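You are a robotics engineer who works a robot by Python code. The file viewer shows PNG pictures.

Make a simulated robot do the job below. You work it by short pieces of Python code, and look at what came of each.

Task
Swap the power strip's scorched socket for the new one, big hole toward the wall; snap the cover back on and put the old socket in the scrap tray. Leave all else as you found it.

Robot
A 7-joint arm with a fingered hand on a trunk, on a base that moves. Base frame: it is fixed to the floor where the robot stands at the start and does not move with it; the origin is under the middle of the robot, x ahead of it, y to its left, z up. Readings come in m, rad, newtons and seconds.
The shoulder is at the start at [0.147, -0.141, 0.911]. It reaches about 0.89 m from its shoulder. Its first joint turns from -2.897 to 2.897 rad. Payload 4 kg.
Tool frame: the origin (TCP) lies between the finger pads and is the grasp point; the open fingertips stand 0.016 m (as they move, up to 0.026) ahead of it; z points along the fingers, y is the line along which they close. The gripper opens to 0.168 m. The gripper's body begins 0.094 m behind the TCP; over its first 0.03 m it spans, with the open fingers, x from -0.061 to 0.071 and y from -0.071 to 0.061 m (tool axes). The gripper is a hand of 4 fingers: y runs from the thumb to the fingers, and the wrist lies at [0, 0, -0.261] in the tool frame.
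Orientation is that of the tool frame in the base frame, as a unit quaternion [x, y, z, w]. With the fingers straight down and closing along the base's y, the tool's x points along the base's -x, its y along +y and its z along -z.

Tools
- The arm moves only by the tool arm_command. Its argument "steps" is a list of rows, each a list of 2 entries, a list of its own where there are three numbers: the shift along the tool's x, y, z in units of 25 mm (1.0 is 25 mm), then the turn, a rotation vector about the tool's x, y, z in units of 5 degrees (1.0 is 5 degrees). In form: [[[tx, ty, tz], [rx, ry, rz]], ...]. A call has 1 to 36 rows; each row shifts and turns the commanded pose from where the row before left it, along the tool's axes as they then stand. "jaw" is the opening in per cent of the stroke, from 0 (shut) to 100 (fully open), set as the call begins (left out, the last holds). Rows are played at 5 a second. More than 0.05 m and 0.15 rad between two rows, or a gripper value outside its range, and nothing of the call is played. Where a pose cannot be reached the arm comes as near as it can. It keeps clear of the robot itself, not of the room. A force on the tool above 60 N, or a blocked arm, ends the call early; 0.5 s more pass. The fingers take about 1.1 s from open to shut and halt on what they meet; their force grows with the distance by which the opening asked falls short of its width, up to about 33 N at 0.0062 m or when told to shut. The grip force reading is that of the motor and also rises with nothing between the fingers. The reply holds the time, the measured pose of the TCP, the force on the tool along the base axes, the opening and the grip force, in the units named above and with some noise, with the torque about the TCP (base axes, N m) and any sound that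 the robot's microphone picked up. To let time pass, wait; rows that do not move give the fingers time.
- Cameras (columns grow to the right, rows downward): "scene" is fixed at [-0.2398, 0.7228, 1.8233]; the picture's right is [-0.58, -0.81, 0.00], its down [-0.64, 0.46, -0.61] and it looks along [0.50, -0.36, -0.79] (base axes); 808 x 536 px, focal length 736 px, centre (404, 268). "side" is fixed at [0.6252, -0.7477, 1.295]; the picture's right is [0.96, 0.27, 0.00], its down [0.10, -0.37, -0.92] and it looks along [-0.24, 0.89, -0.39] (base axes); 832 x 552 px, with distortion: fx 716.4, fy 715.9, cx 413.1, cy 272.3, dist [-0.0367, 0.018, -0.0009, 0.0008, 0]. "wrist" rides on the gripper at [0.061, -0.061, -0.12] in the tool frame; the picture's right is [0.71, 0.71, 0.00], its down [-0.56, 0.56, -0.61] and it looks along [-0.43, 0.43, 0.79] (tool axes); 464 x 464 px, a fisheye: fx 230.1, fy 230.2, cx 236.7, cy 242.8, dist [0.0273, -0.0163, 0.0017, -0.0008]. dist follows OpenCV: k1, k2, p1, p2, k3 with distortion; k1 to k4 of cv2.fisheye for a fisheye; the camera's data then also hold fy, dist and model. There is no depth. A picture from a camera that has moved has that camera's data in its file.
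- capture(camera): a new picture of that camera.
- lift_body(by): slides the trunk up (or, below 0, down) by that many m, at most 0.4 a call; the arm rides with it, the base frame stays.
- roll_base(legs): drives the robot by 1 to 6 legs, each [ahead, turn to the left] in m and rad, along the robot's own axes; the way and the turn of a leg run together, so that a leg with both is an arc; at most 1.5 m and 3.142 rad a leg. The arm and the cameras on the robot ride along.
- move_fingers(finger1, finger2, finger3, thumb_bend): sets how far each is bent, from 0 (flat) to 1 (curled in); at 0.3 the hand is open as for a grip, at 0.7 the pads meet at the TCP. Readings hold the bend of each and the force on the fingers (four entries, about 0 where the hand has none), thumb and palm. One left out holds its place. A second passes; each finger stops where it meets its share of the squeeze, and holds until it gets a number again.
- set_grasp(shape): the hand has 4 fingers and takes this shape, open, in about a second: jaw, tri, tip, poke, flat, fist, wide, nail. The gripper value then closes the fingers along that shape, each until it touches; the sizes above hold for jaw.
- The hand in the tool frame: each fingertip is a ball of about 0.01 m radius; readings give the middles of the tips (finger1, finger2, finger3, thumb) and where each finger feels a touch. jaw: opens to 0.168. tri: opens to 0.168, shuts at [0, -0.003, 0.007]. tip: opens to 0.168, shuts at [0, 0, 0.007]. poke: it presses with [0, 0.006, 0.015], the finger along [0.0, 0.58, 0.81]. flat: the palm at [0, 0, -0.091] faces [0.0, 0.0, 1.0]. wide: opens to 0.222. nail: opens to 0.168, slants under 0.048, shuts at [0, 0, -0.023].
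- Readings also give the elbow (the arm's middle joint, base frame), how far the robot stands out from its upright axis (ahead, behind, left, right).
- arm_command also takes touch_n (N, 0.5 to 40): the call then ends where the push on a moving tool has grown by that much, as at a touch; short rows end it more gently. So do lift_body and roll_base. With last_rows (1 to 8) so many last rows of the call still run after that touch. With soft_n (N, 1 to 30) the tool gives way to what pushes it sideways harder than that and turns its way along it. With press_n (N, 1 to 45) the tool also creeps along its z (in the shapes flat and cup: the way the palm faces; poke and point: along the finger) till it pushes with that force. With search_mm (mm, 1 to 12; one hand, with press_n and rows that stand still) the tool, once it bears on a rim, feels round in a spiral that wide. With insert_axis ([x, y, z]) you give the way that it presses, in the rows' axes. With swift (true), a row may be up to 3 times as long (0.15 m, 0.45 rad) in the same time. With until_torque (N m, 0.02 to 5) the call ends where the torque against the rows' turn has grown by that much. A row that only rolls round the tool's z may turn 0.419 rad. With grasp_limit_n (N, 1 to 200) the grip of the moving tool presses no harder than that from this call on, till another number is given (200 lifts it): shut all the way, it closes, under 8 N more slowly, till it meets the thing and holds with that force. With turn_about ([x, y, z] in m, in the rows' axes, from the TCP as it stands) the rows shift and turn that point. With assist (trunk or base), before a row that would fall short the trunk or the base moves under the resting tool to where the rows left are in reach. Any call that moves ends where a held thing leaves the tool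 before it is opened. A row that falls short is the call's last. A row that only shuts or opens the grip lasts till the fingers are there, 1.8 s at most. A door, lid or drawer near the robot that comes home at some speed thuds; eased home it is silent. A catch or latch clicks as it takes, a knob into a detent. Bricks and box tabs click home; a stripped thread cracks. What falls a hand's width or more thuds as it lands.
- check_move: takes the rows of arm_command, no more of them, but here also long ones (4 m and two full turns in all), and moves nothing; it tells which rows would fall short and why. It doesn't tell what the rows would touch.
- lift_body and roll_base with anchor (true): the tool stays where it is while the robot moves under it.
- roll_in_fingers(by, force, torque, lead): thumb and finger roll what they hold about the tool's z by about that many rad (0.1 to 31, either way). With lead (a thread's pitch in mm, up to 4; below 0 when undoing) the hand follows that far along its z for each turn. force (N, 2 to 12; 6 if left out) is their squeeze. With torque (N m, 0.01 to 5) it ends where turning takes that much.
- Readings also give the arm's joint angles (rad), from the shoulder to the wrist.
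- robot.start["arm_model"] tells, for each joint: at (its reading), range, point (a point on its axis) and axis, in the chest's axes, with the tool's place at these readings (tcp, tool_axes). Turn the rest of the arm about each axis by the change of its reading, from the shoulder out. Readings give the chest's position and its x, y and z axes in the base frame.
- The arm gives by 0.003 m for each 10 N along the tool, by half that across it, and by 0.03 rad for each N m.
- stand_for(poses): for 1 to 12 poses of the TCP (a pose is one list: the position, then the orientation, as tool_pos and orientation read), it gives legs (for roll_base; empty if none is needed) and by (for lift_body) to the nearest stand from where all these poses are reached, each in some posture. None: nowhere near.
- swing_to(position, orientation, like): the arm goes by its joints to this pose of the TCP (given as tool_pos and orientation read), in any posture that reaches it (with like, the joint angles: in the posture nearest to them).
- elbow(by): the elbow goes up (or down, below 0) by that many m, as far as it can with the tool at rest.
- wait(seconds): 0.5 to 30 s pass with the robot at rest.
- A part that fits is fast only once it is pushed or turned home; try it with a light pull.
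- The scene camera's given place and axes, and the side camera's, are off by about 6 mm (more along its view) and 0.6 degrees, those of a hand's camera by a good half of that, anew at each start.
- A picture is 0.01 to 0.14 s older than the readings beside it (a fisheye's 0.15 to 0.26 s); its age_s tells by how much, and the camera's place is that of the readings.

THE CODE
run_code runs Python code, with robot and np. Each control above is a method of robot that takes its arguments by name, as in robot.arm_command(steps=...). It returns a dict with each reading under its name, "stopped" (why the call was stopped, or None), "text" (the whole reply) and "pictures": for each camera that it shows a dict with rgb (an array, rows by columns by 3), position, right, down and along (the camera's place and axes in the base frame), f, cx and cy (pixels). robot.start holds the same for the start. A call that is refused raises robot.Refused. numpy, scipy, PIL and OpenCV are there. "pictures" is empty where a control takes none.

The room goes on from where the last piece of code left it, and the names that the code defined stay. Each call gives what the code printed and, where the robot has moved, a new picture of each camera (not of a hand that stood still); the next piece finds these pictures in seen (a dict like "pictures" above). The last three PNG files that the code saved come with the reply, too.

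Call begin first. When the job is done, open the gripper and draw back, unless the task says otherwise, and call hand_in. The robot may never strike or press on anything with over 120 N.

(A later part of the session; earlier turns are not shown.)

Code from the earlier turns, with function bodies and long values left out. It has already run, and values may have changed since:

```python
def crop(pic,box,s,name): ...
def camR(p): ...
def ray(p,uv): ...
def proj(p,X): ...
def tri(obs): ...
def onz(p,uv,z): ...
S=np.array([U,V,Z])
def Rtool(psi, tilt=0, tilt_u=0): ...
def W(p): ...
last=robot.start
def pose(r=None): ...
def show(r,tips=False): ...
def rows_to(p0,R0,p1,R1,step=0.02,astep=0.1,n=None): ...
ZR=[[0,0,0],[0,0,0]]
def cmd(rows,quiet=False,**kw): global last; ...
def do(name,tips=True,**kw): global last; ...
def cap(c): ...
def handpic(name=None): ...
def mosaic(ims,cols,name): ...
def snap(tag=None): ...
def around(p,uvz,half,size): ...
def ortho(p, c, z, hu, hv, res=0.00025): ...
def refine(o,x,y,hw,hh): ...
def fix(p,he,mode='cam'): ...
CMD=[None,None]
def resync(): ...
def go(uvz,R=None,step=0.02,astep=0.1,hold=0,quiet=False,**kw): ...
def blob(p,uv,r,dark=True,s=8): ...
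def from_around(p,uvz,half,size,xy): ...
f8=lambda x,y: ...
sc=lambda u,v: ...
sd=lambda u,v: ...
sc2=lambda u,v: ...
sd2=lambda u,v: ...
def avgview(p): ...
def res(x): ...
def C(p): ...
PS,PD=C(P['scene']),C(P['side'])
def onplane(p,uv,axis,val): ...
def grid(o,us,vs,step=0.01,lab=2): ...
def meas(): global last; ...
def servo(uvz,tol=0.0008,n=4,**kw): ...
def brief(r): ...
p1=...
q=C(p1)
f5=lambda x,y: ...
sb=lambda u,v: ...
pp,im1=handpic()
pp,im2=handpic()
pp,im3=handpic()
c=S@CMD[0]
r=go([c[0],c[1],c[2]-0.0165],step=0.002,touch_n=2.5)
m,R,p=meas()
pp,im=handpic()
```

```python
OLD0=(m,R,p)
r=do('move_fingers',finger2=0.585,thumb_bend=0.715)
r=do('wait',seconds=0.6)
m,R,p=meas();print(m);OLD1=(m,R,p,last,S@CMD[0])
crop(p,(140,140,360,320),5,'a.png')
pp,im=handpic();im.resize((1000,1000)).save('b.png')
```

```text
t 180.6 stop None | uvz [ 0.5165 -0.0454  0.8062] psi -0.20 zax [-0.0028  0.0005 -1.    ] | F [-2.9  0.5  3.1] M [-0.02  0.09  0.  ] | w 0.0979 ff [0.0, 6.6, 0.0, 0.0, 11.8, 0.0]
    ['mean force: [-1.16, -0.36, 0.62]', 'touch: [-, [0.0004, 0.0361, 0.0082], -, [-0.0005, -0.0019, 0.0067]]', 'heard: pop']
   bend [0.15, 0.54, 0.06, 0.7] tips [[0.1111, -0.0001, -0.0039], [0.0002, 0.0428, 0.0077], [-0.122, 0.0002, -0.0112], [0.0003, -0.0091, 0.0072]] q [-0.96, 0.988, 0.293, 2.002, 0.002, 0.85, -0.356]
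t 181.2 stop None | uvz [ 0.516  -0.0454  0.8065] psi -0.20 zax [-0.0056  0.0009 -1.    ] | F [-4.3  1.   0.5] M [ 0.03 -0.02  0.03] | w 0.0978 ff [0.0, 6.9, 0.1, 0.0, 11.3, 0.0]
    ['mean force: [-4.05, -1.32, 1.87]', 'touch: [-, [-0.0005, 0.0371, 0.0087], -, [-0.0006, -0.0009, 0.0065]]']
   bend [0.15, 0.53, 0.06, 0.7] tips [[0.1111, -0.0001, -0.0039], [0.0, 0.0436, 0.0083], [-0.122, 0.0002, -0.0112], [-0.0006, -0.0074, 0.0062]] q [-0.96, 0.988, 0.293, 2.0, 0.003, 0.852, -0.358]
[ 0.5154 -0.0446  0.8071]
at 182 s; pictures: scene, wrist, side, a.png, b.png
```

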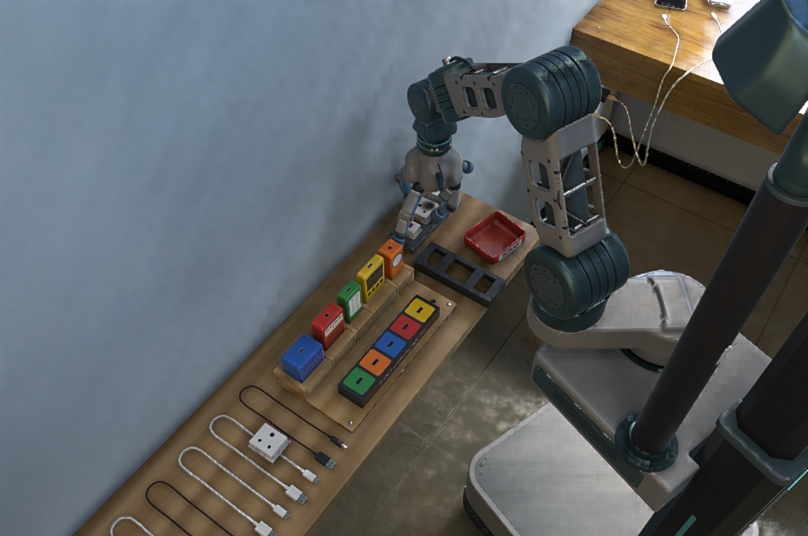

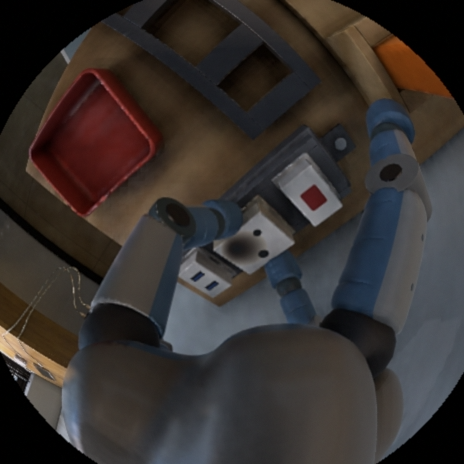

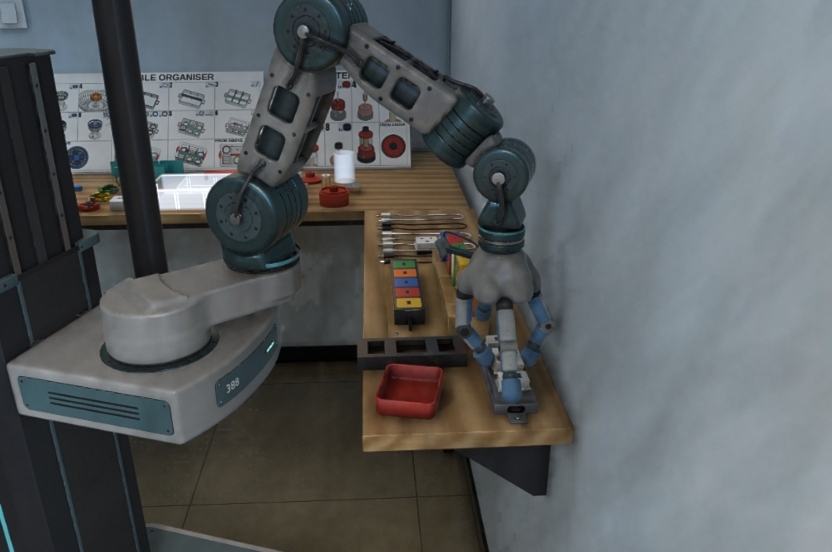

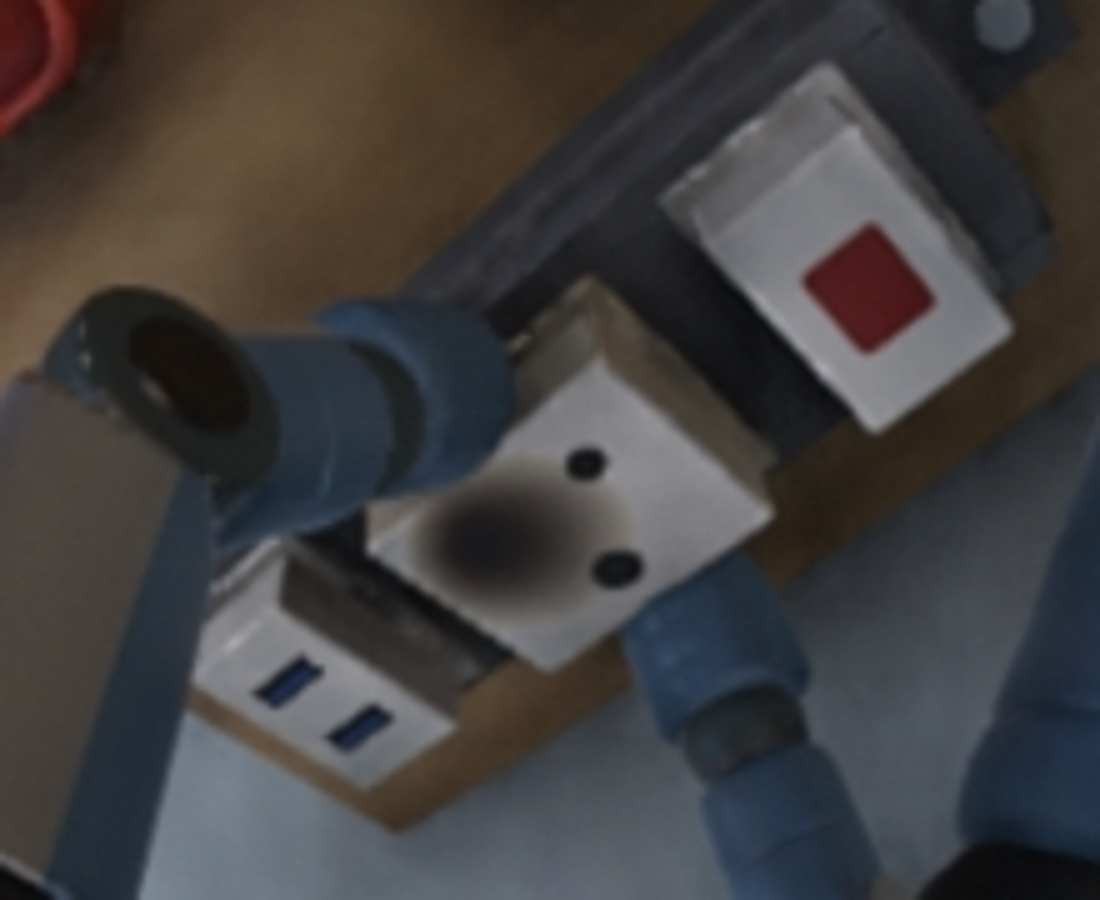

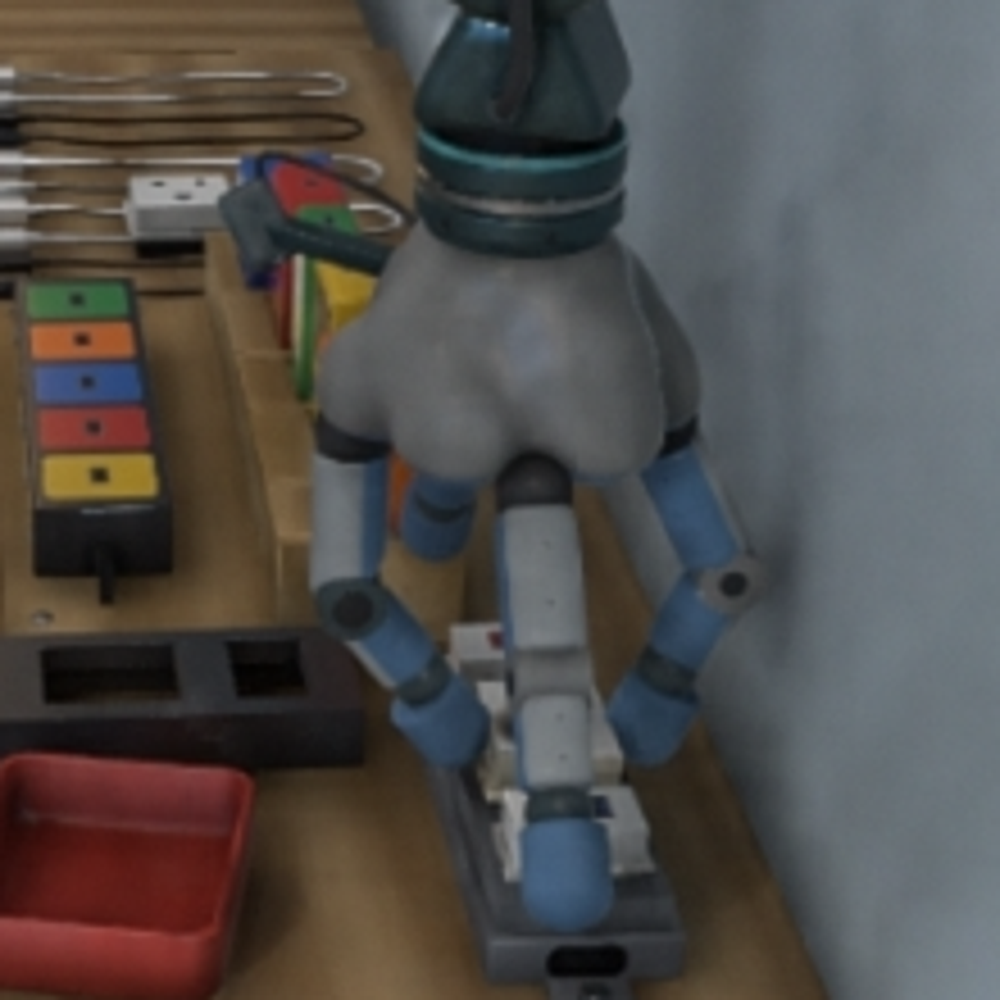

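```python
c=S@CMD[0]
for i in range(1,4):
    r=go([c[0]-0.001*i,c[1],c[2]+0.0005*i],hold=2,quiet=True);f=brief(r);print('   ',r['fingertips'][1],r['fingertips'][3])
    if f[0]>-1.2:break
c=S@CMD[0]
for i in range(1,5):
    r=go([c[0],c[1],c[2]+0.001*i],hold=2,quiet=True);f=brief(r);print('   ',r['fingertips'][1],r['fingertips'][3])
    if r['stopped'] or np.linalg.norm(f)>6:break
m,R,p=meas();print(m);show(last,True)
crop(p,(140,140,360,320),5,'a.png')
pp,im=handpic();im.resize((1000,1000)).save('b.png')
```

```text
[ 0.515  -0.045   0.8064] F [-2.7  0.6  0.7] M [-0.   -0.01 -0.02] w 0.0978 [0.0, 7.3, 0.1, 0.1, 9.8, 0.0]  
    [0.0, 0.0436, 0.0083] [0.0003, -0.0076, 0.0057]
[ 0.5145 -0.0467  0.8076] F [-2.3  1.1  0.3] M [0.   0.04 0.01] w 0.0979 [0.1, 7.3, 0.0, 0.0, 9.4, 0.0]  
    [-0.0001, 0.0445, 0.0086] [0.0003, -0.0076, 0.0057]
[ 0.5143 -0.0466  0.8075] F [-1.7  0.6 -0.1] M [ 0.    0.01 -0.03] w 0.0979 [0.0, 7.5, 0.0, 0.0, 9.1, 0.0]  
    [-0.0001, 0.0445, 0.0086] [0.0003, -0.0076, 0.0057]
[ 0.5145 -0.0445  0.8082] F [-0.9 -0.3 -0.6] M [ 0.    0.06 -0.01] w 0.0979 [0.1, 7.7, 0.0, 0.0, 8.6, 0.1]  
    [-0.0002, 0.0467, 0.007] [-0.0001, -0.006, 0.0062]
[ 0.5148 -0.0458  0.8088] F [-0.8  0.1 -1. ] M [-0.01 -0.01 -0.01] w 0.0978 [0.1, 7.8, 0.0, 0.0, 8.3, 0.1]  
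    [-0.0002, 0.0467, 0.007] [-0.0004, -0.0055, 0.0052]
[ 0.5147 -0.0447  0.8103] F [ 0.  -0.1 -0.3] M [-0.01  0.   -0.03] w 0.0978 [0.0, 7.9, 0.0, 0.0, 8.1, 0.0]  
    [-0.0002, 0.0467, 0.007] [-0.0004, -0.0055, 0.0052]
[ 0.5147 -0.0447  0.8103] F [-0.4  0.1 -0.6] M [0.02 0.03 0.  ] w 0.0978 [0.0, 7.9, 0.1, 0.1, 8.2, 0.1]  
    [-0.0002, 0.0467, 0.007] [-0.0004, -0.0055, 0.0052]
[ 0.5146 -0.0442  0.811 ]
t 187.2 stop None | uvz [ 0.5147 -0.0447  0.8103] psi -0.20 zax [-0.0028  0.0005 -1.    ] | F [-0.2 -0.6 -0.2] M [-0.01  0.    0.  ] | w 0.0978 ff [0.0, 8.0, 0.1, 0.0, 8.2, 0.0]
    ['mean force: [-0.33, 0.01, -0.49]', 'touch: [-, [0.0, 0.0389, 0.0078], -, [-0.0001, 0.0009, 0.006]]']
   bend [0.15, 0.52, 0.06, 0.7] tips [[0.1111, -0.0001, -0.0039], [-0.0002, 0.0467, 0.007], [-0.122, 0.0002, -0.0112], [-0.0004, -0.0055, 0.0052]] q [-0.962, 0.991, 0.278, 2.005, 0.002, 0.86, -0.36]
at 187 s; pictures: scene, wrist, side, a.png, b.png
```

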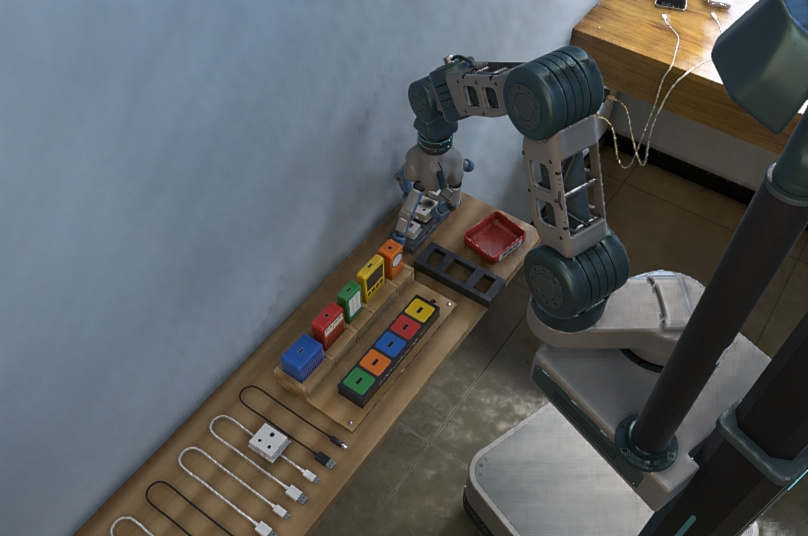

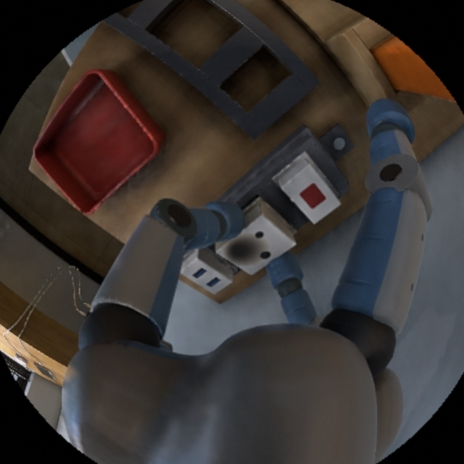

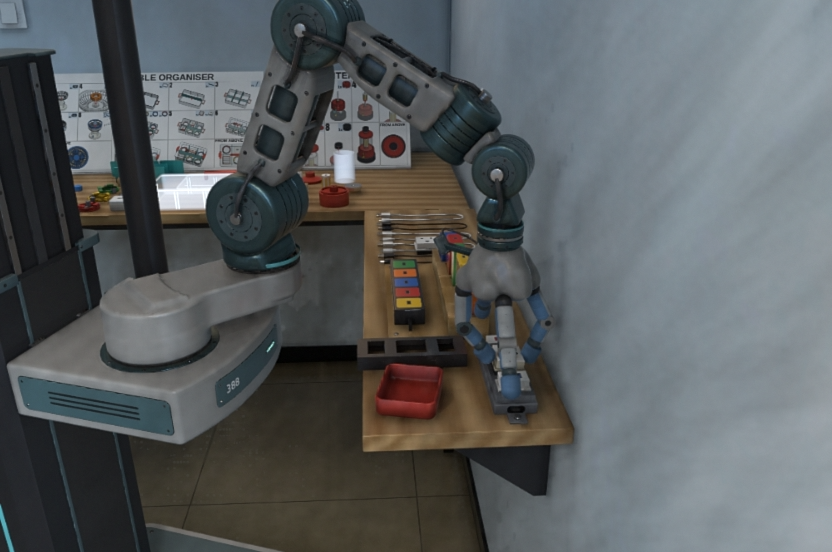

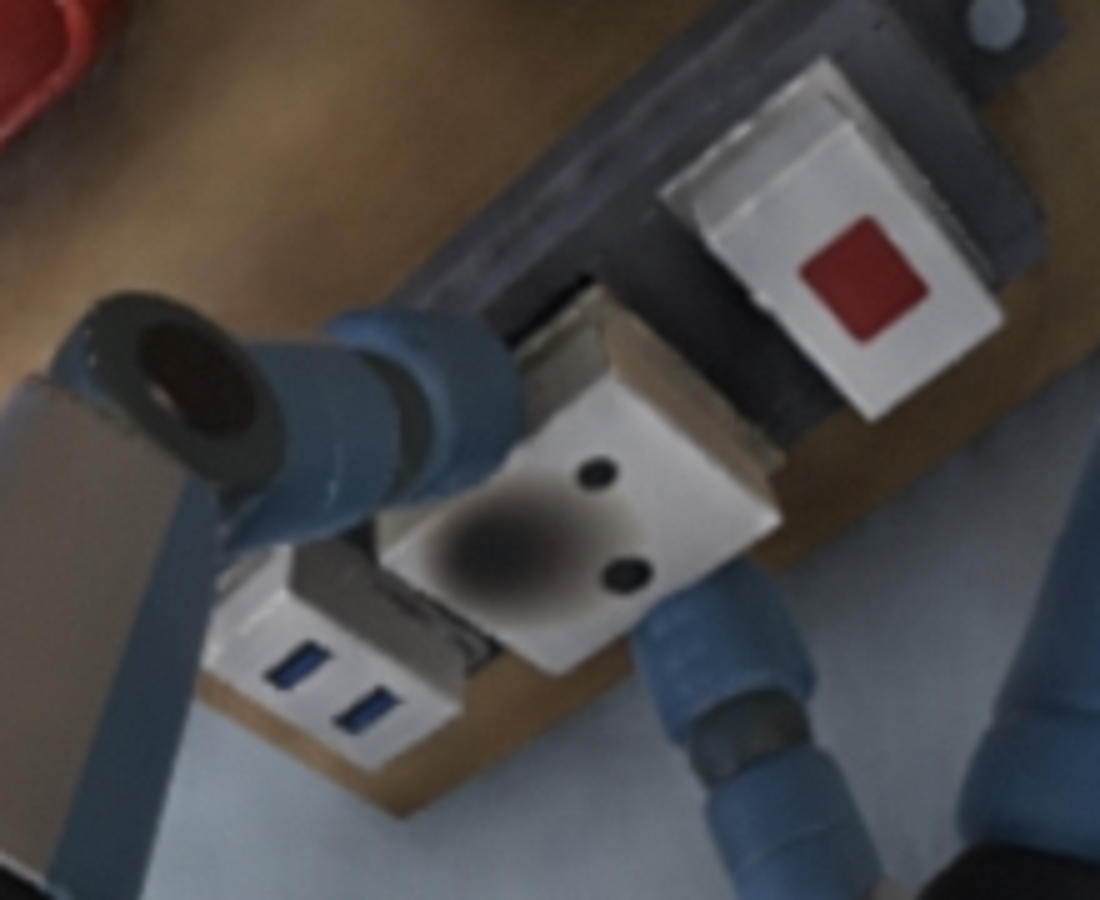

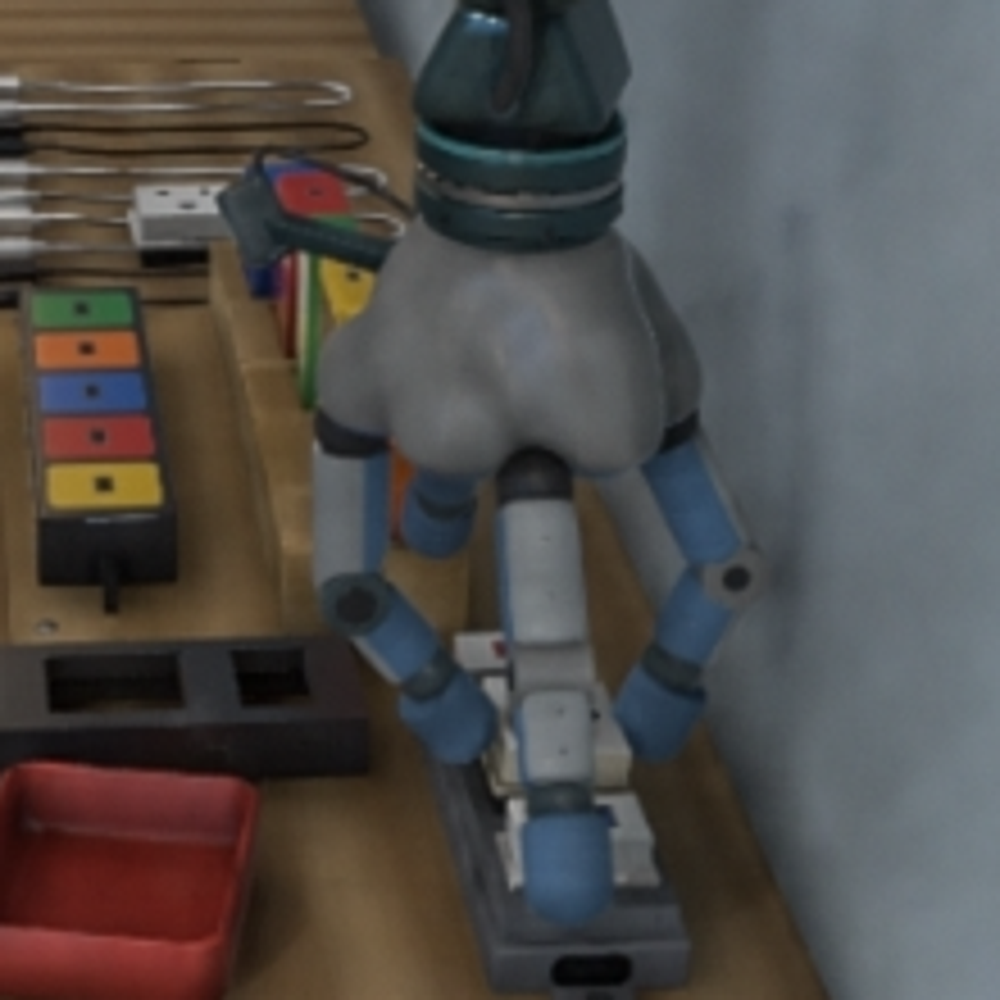

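```python
c=S@CMD[0]
for i in range(1,6):
    r=go([c[0],c[1],c[2]+0.002*i],hold=2,quiet=True);f=brief(r)
    if r['stopped'] or np.linalg.norm(f)>5:break
else:
    r=go([c[0],c[1],0.85],step=0.004,touch_n=4)
    m,R,p=meas();OLD2=(m,R,p,last);show(last,True)
    crop(p,(140,140,360,320),5,'a.png')
    pp,im=handpic();im.resize((1000,1000)).save('b.png')
```

```text
[ 0.5141 -0.0441  0.814 ] F [-0.2  0.4 -0.3] M [ 0.01 -0.01  0.  ] w 0.0978 [0.0, 8.1, 0.0, 0.1, 8.0, 0.0]  
[ 0.5142 -0.0441  0.8159] F [-0.3 -0.3 -0.2] M [ 0.03 -0.    0.  ] w 0.0978 [0.1, 7.8, 0.1, 0.0, 8.3, 0.0]  
[ 0.5142 -0.0442  0.8164] F [0.2 0.1 0.3] M [ 0.    0.01 -0.02] w 0.0978 [0.0, 8.1, 0.0, 0.1, 8.1, 0.0]  
[ 0.5147 -0.0453  0.8191] F [ 0.1  0.4 -0.4] M [-0.03  0.02 -0.02] w 0.0978 [0.0, 8.0, 0.0, 0.0, 7.9, 0.0]  
[ 0.5154 -0.0447  0.8203] F [ 0.  -0.2 -0.4] M [-0.03  0.02  0.01] w 0.0978 [0.0, 7.9, 0.0, 0.0, 8.0, 0.0]  
t 192.6 stop None | uvz [ 0.5158 -0.0458  0.8516] psi -0.20 zax [-0.0016 -0.0012 -1.    ] | F [-0.1 -0.2 -0.7] M [ 0.02  0.02 -0.02] | w 0.0978 ff [0.1, 8.0, 0.1, 0.0, 8.0, 0.0]
    ['touch: [-, [-0.0004, 0.0395, 0.0078], -, [0.0001, 0.0011, 0.0055]]', "joints allow a turn about the tool's z of: [3.316, -2.793]"]
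t 193.1 stop None | uvz [ 0.5155 -0.0453  0.8513] psi -0.20 zax [-0.0028  0.0005 -1.    ] | F [-0.2 -1.   0. ] M [-0.   -0.01 -0.01] | w 0.0978 ff [0.0, 8.0, 0.0, 0.0, 8.0, 0.0]
    ['mean force: [0.08, -0.06, -0.34]', 'touch: [-, [-0.0003, 0.0397, 0.0079], -, [-0.0007, 0.0011, 0.0059]]']
   bend [0.15, 0.52, 0.06, 0.7] tips [[0.1111, -0.0001, -0.0039], [-0.0002, 0.0467, 0.007], [-0.122, 0.0002, -0.0112], [-0.0004, -0.0055, 0.0052]] q [-0.946, 0.972, 0.199, 1.958, 0.002, 0.986, -0.358]
at 193 s; pictures: scene, wrist, side, a.png, b.png
```

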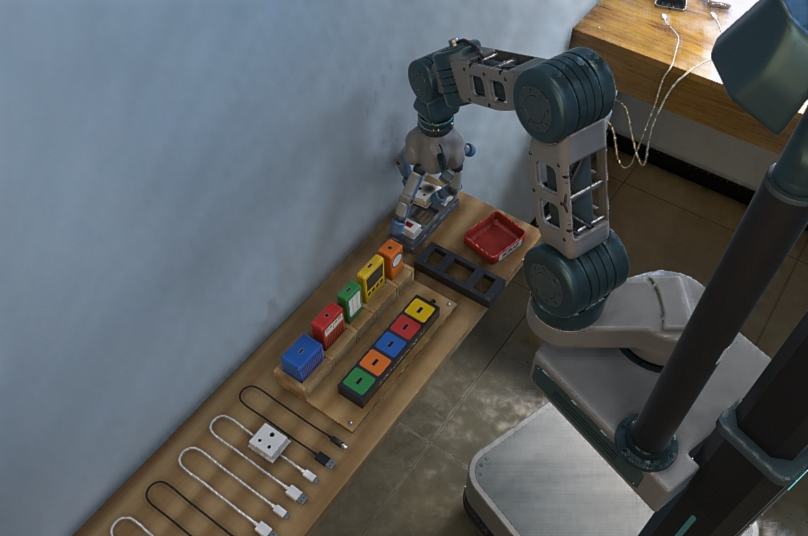

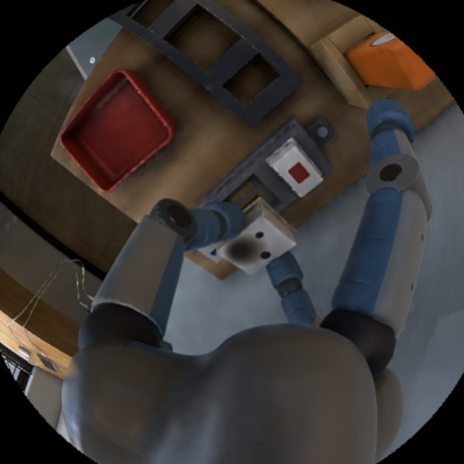

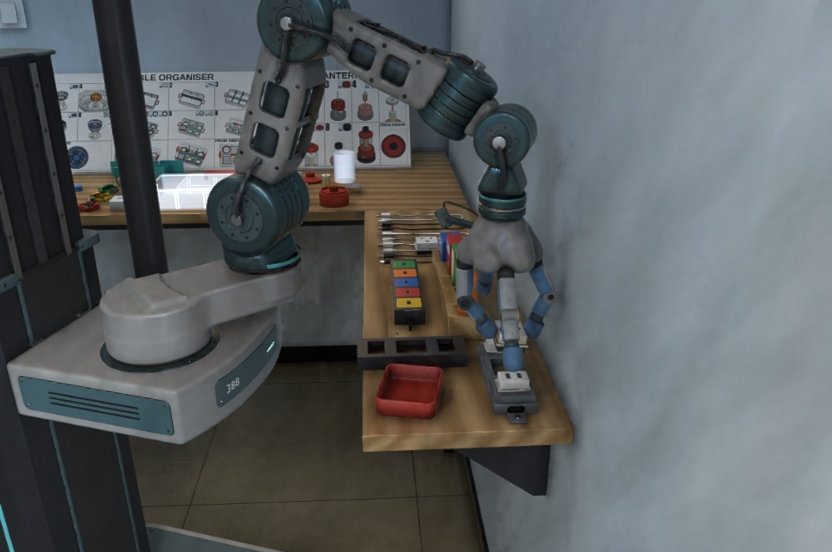

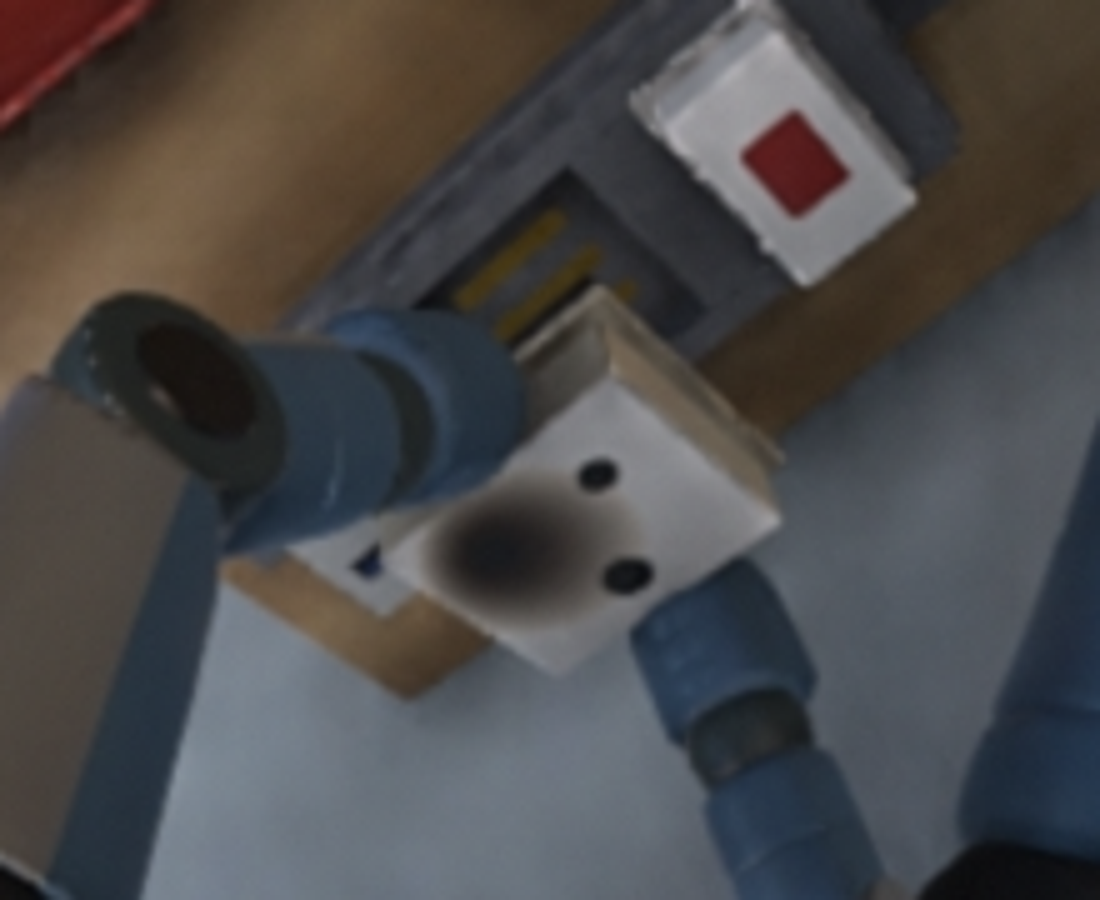

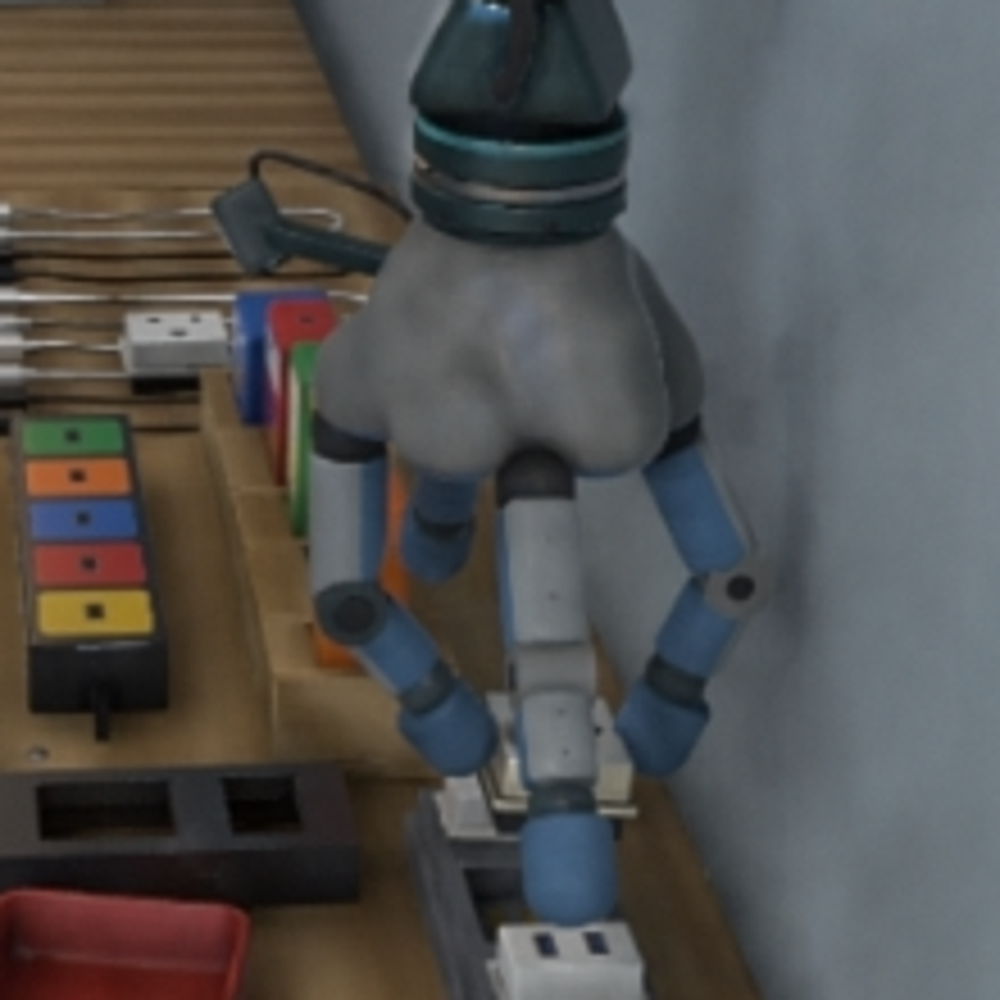

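```python
T=[]
for a,b in [((760,312),(368,470)),((930,435),(86,435)),((735,578),(148,274)),((570,450),(408,292))]:
    X,e=tri([(PS,sc(*a)),(PD,sd(*b))]);T.append(S@X);print(S@X,e)
TC=np.mean(T,0);print(TC)
a=np.radians(38);tcp=TC[:2]-0.020*np.array([np.cos(a),np.sin(a)])
r=go([0.47,-0.06,0.86],step=0.008)
r=go([*tcp,0.86],Rtool(38),step=0.008,astep=0.06)
r=go([*tcp,0.825],step=0.005,touch_n=3)
m,R,p=meas();print(m);show(last,True)
crop(p,(100,100,380,330),4,'a.png')
crop(cap('side'),(320,260,560,450),5,'b.png')
```

```text
[ 0.4228 -0.1297  0.7839] [0.0, 0.0]
[ 0.3513 -0.1127  0.7869] [0.0005, 0.0005]
[ 0.3709 -0.0291  0.7858] [0.0011, 0.0011]
[ 0.4411 -0.0443  0.7854] [0.0007, 0.0007]
[ 0.3965 -0.079   0.7855]
t 194.9 stop None | uvz [ 0.4694 -0.0624  0.8594] psi -0.20 zax [ 0.0005  0.0028 -1.    ] | F [ 0.7 -0.4  0. ] M [-0.02  0.01  0.01] | w 0.0978 ff [0.0, 8.0, 0.1, 0.0, 7.9, 0.1]
    ['touch: [-, [-0.0005, 0.0395, 0.0078], -, [0.0002, 0.0009, 0.0063]]', "joints allow a turn about the tool's z of: [3.491, -2.618]"]
t 197.7 stop None | uvz [ 0.3795 -0.094   0.8611] psi 37.65 zax [-0.0023 -0.0032 -1.    ] | F [ 0.3  0.5 -0.3] M [-0.01 -0.02  0.01] | w 0.0978 ff [0.1, 8.1, 0.1, 0.1, 8.0, 0.1]
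    ['touch: [-, [0.0002, 0.0387, 0.0083], -, [-0.0003, 0.001, 0.0063]]', "joints allow a turn about the tool's z of: [4.363, -1.745]"]
t 199.6 stop None | uvz [ 0.3802 -0.0932  0.8242] psi 38.12 zax [-0.0039 -0.0021 -1.    ] | F [-0.4 -0.3  0. ] M [-0.01  0.    0.  ] | w 0.0978 ff [0.1, 7.9, 0.0, 0.0, 8.0, 0.0]
    ['touch: [-, [0.0004, 0.0389, 0.0079], -, [-0.0005, 0.0011, 0.0066]]', "joints allow a turn about the tool's z of: [4.363, -1.571]"]
[ 0.3792 -0.0929  0.8245]
t 200.1 stop None | uvz [ 0.3802 -0.0932  0.8245] psi 38.12 zax [-0.0023 -0.0033 -1.    ] | F [ 0.2  0.9 -0.4] M [-0.   -0.01 -0.02] | w 0.0978 ff [0.0, 8.0, 0.0, 0.0, 7.9, 0.0]
    ['mean force: [0.15, -0.15, -0.36]', 'touch: [-, [-0.0002, 0.0385, 0.0082], -, [0.0005, 0.0006, 0.0061]]']
   bend [0.15, 0.52, 0.06, 0.71] tips [[0.1111, -0.0001, -0.0039], [-0.0002, 0.0467, 0.007], [-0.122, 0.0002, -0.0112], [-0.0004, -0.0055, 0.0052]] q [-0.883, 1.271, -0.108, 2.426, 0.007, 0.822, -1.389]
at 200 s; pictures: scene, wrist, side, a.png, b.png
```

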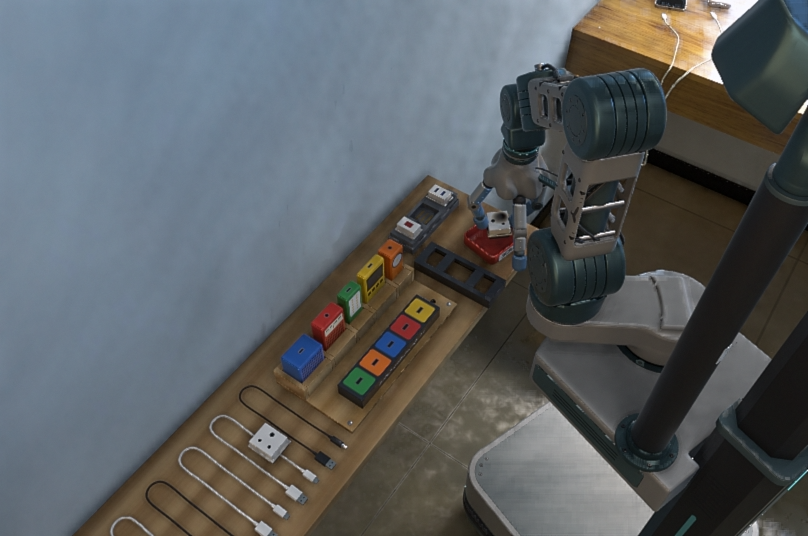

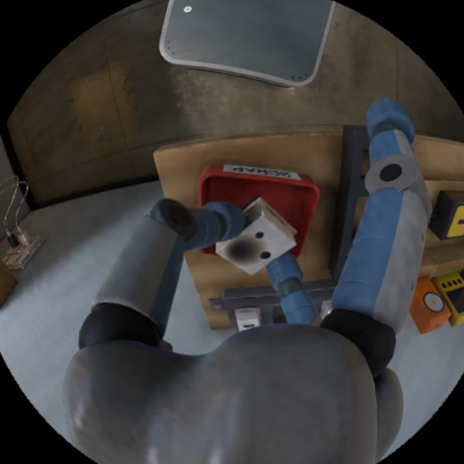

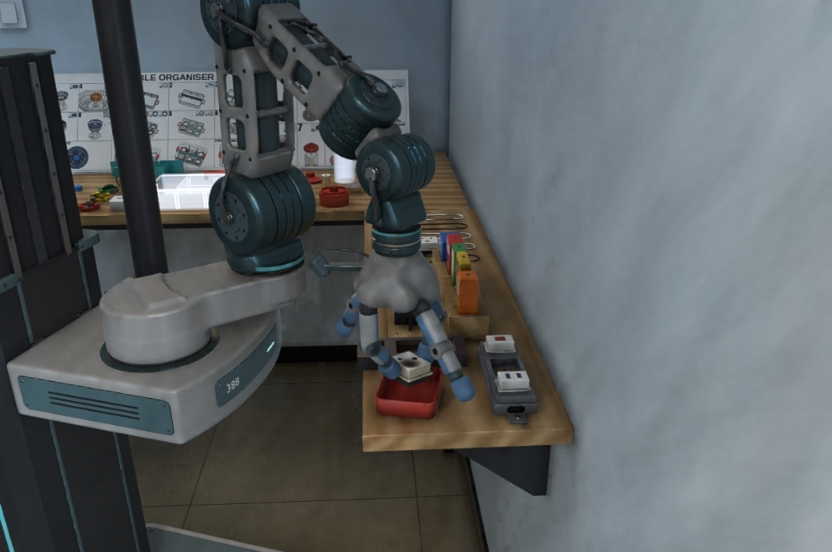

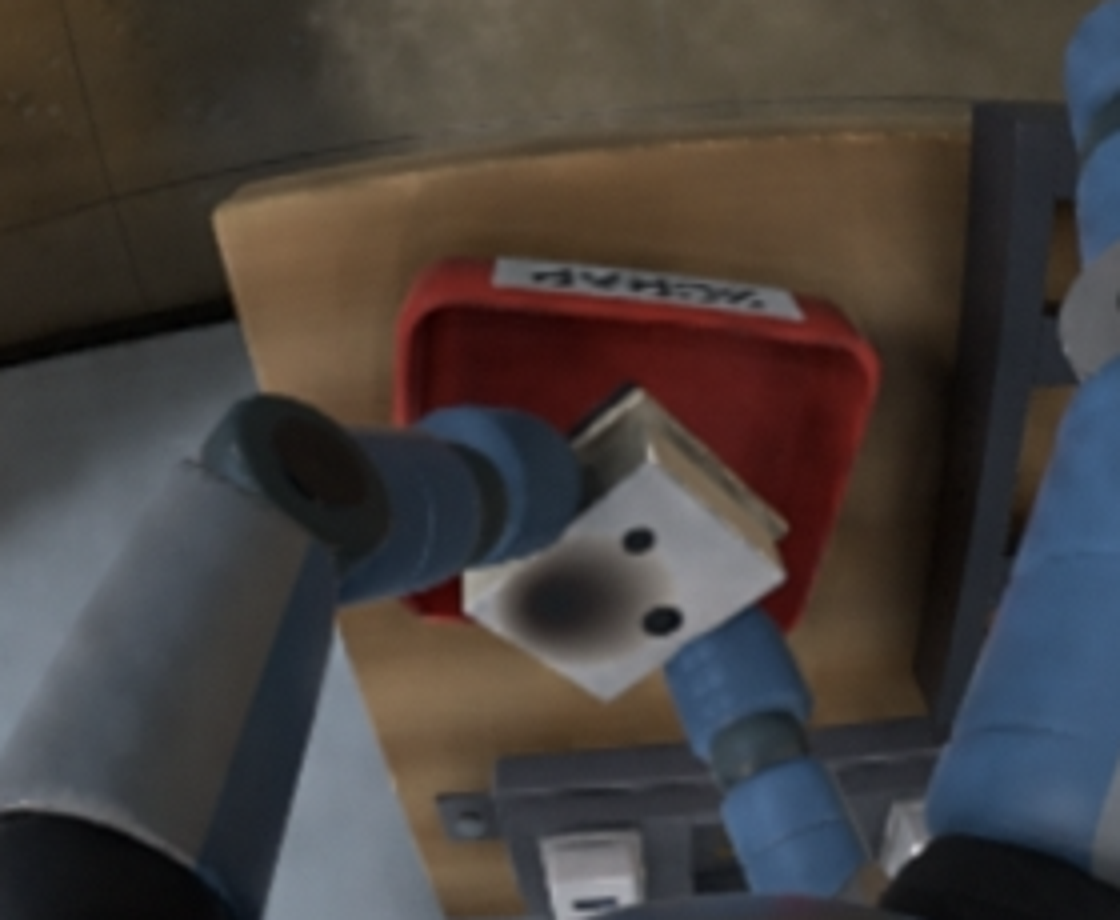

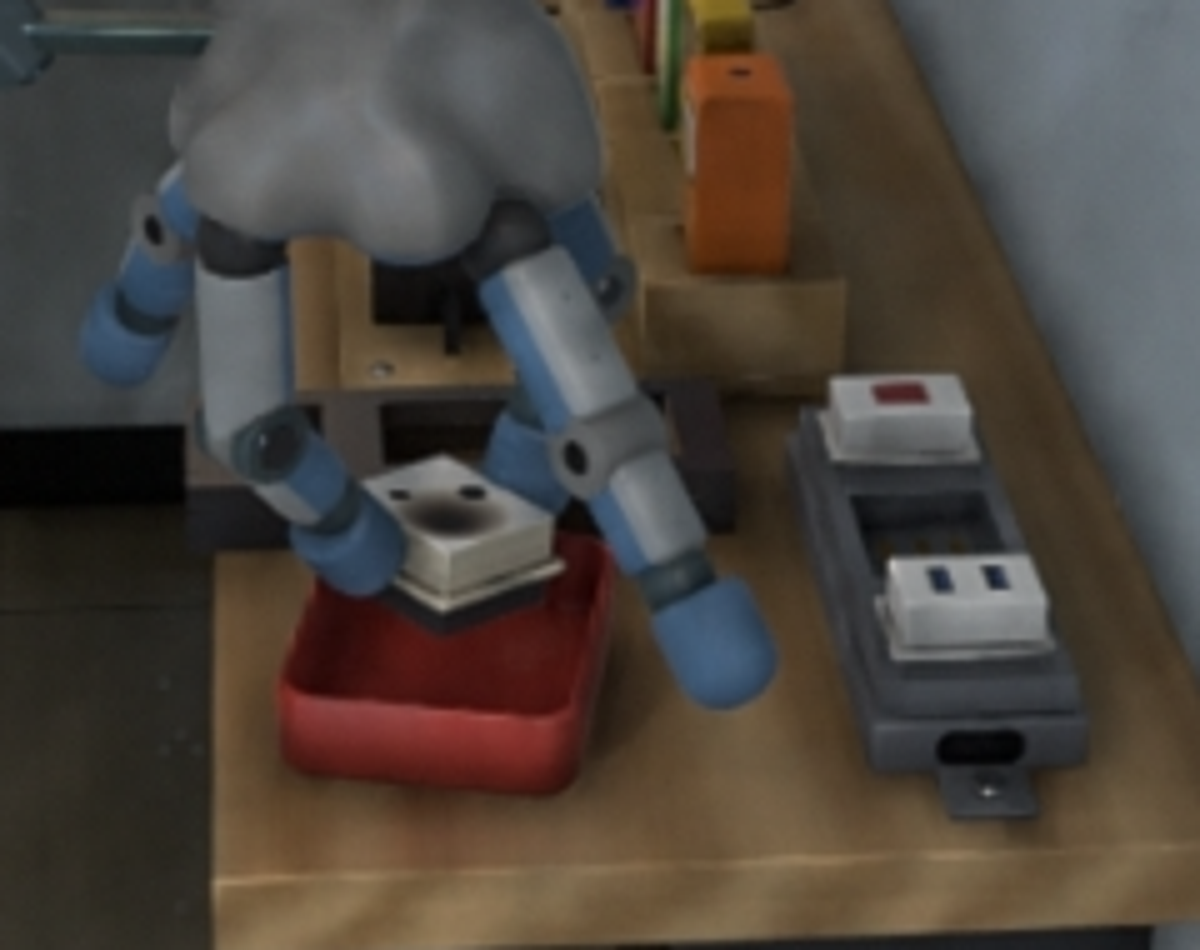

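```python
c=S@CMD[0]+np.array([0.003,0.003,0])
r=go([c[0],c[1],0.80],step=0.003,touch_n=2)
if not r['stopped']: r=go([c[0],c[1],0.785],step=0.001,touch_n=2)
m,R,p=meas();print(m);show(last,True)
crop(p,(100,100,380,330),4,'a.png')
crop(cap('side'),(320,260,560,450),5,'b.png')
```

```text
t 202.4 stop None | uvz [ 0.3826 -0.0894  0.7993] psi 38.12 zax [-0.0023 -0.0033 -1.    ] | F [-0.   0.9  0.1] M [-0.03  0.03 -0.01] | w 0.0978 ff [0.0, 8.1, 0.0, 0.0, 8.0, 0.0]
    ['touch: [-, [0.0, 0.039, 0.0079], -, [0.0002, 0.0014, 0.0062]]', "joints allow a turn about the tool's z of: [4.363, -1.571]"]
t 204.4 stop stopped in row 8: the force on the tool changed by as much as was asked; the commanded pose now lies on the row's line, as far along as the tool got | uvz [ 0.3828 -0.0893  0.7941] psi 38.12 zax [-0.0012 -0.0016 -1.    ] | F [-0.1 -0.5  0.8] M [-0.02 -0.    0.  ] | w 0.0978 ff [0.1, 8.0, 0.0, 0.0, 8.2, 0.0]
    ['touch: [-, [-0.001, 0.0393, 0.0089], -, [-0.0013, 0.0011, 0.0067]]', "joints allow a turn about the tool's z of: [4.363, -1.571]", "stopped in row 8: the force on the tool changed by as much as was asked; the commanded pose now lies on the row's line, as far along as the tool got"]
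[ 0.3821 -0.0896  0.7944]
t 204.9 stop None | uvz [ 0.3828 -0.0893  0.7941] psi 38.12 zax [-0.0012 -0.0016 -1.    ] | F [-0.1 -0.1  1.4] M [0.02 0.   0.  ] | w 0.0978 ff [0.1, 8.0, 0.0, 0.0, 8.2, 0.1]
    ['mean force: [0.09, -0.21, 0.43]', 'touch: [-, [0.0, 0.0392, 0.0084], -, [-0.0004, 0.0007, 0.006]]']
   bend [0.15, 0.52, 0.06, 0.71] tips [[0.1111, -0.0001, -0.0039], [-0.0002, 0.0467, 0.007], [-0.122, 0.0002, -0.0112], [-0.0004, -0.0055, 0.0052]] q [-0.979, 1.365, 0.031, 2.403, 0.005, 0.705, -1.386]
at 205 s; pictures: scene, wrist, side, a.png, b.png
```

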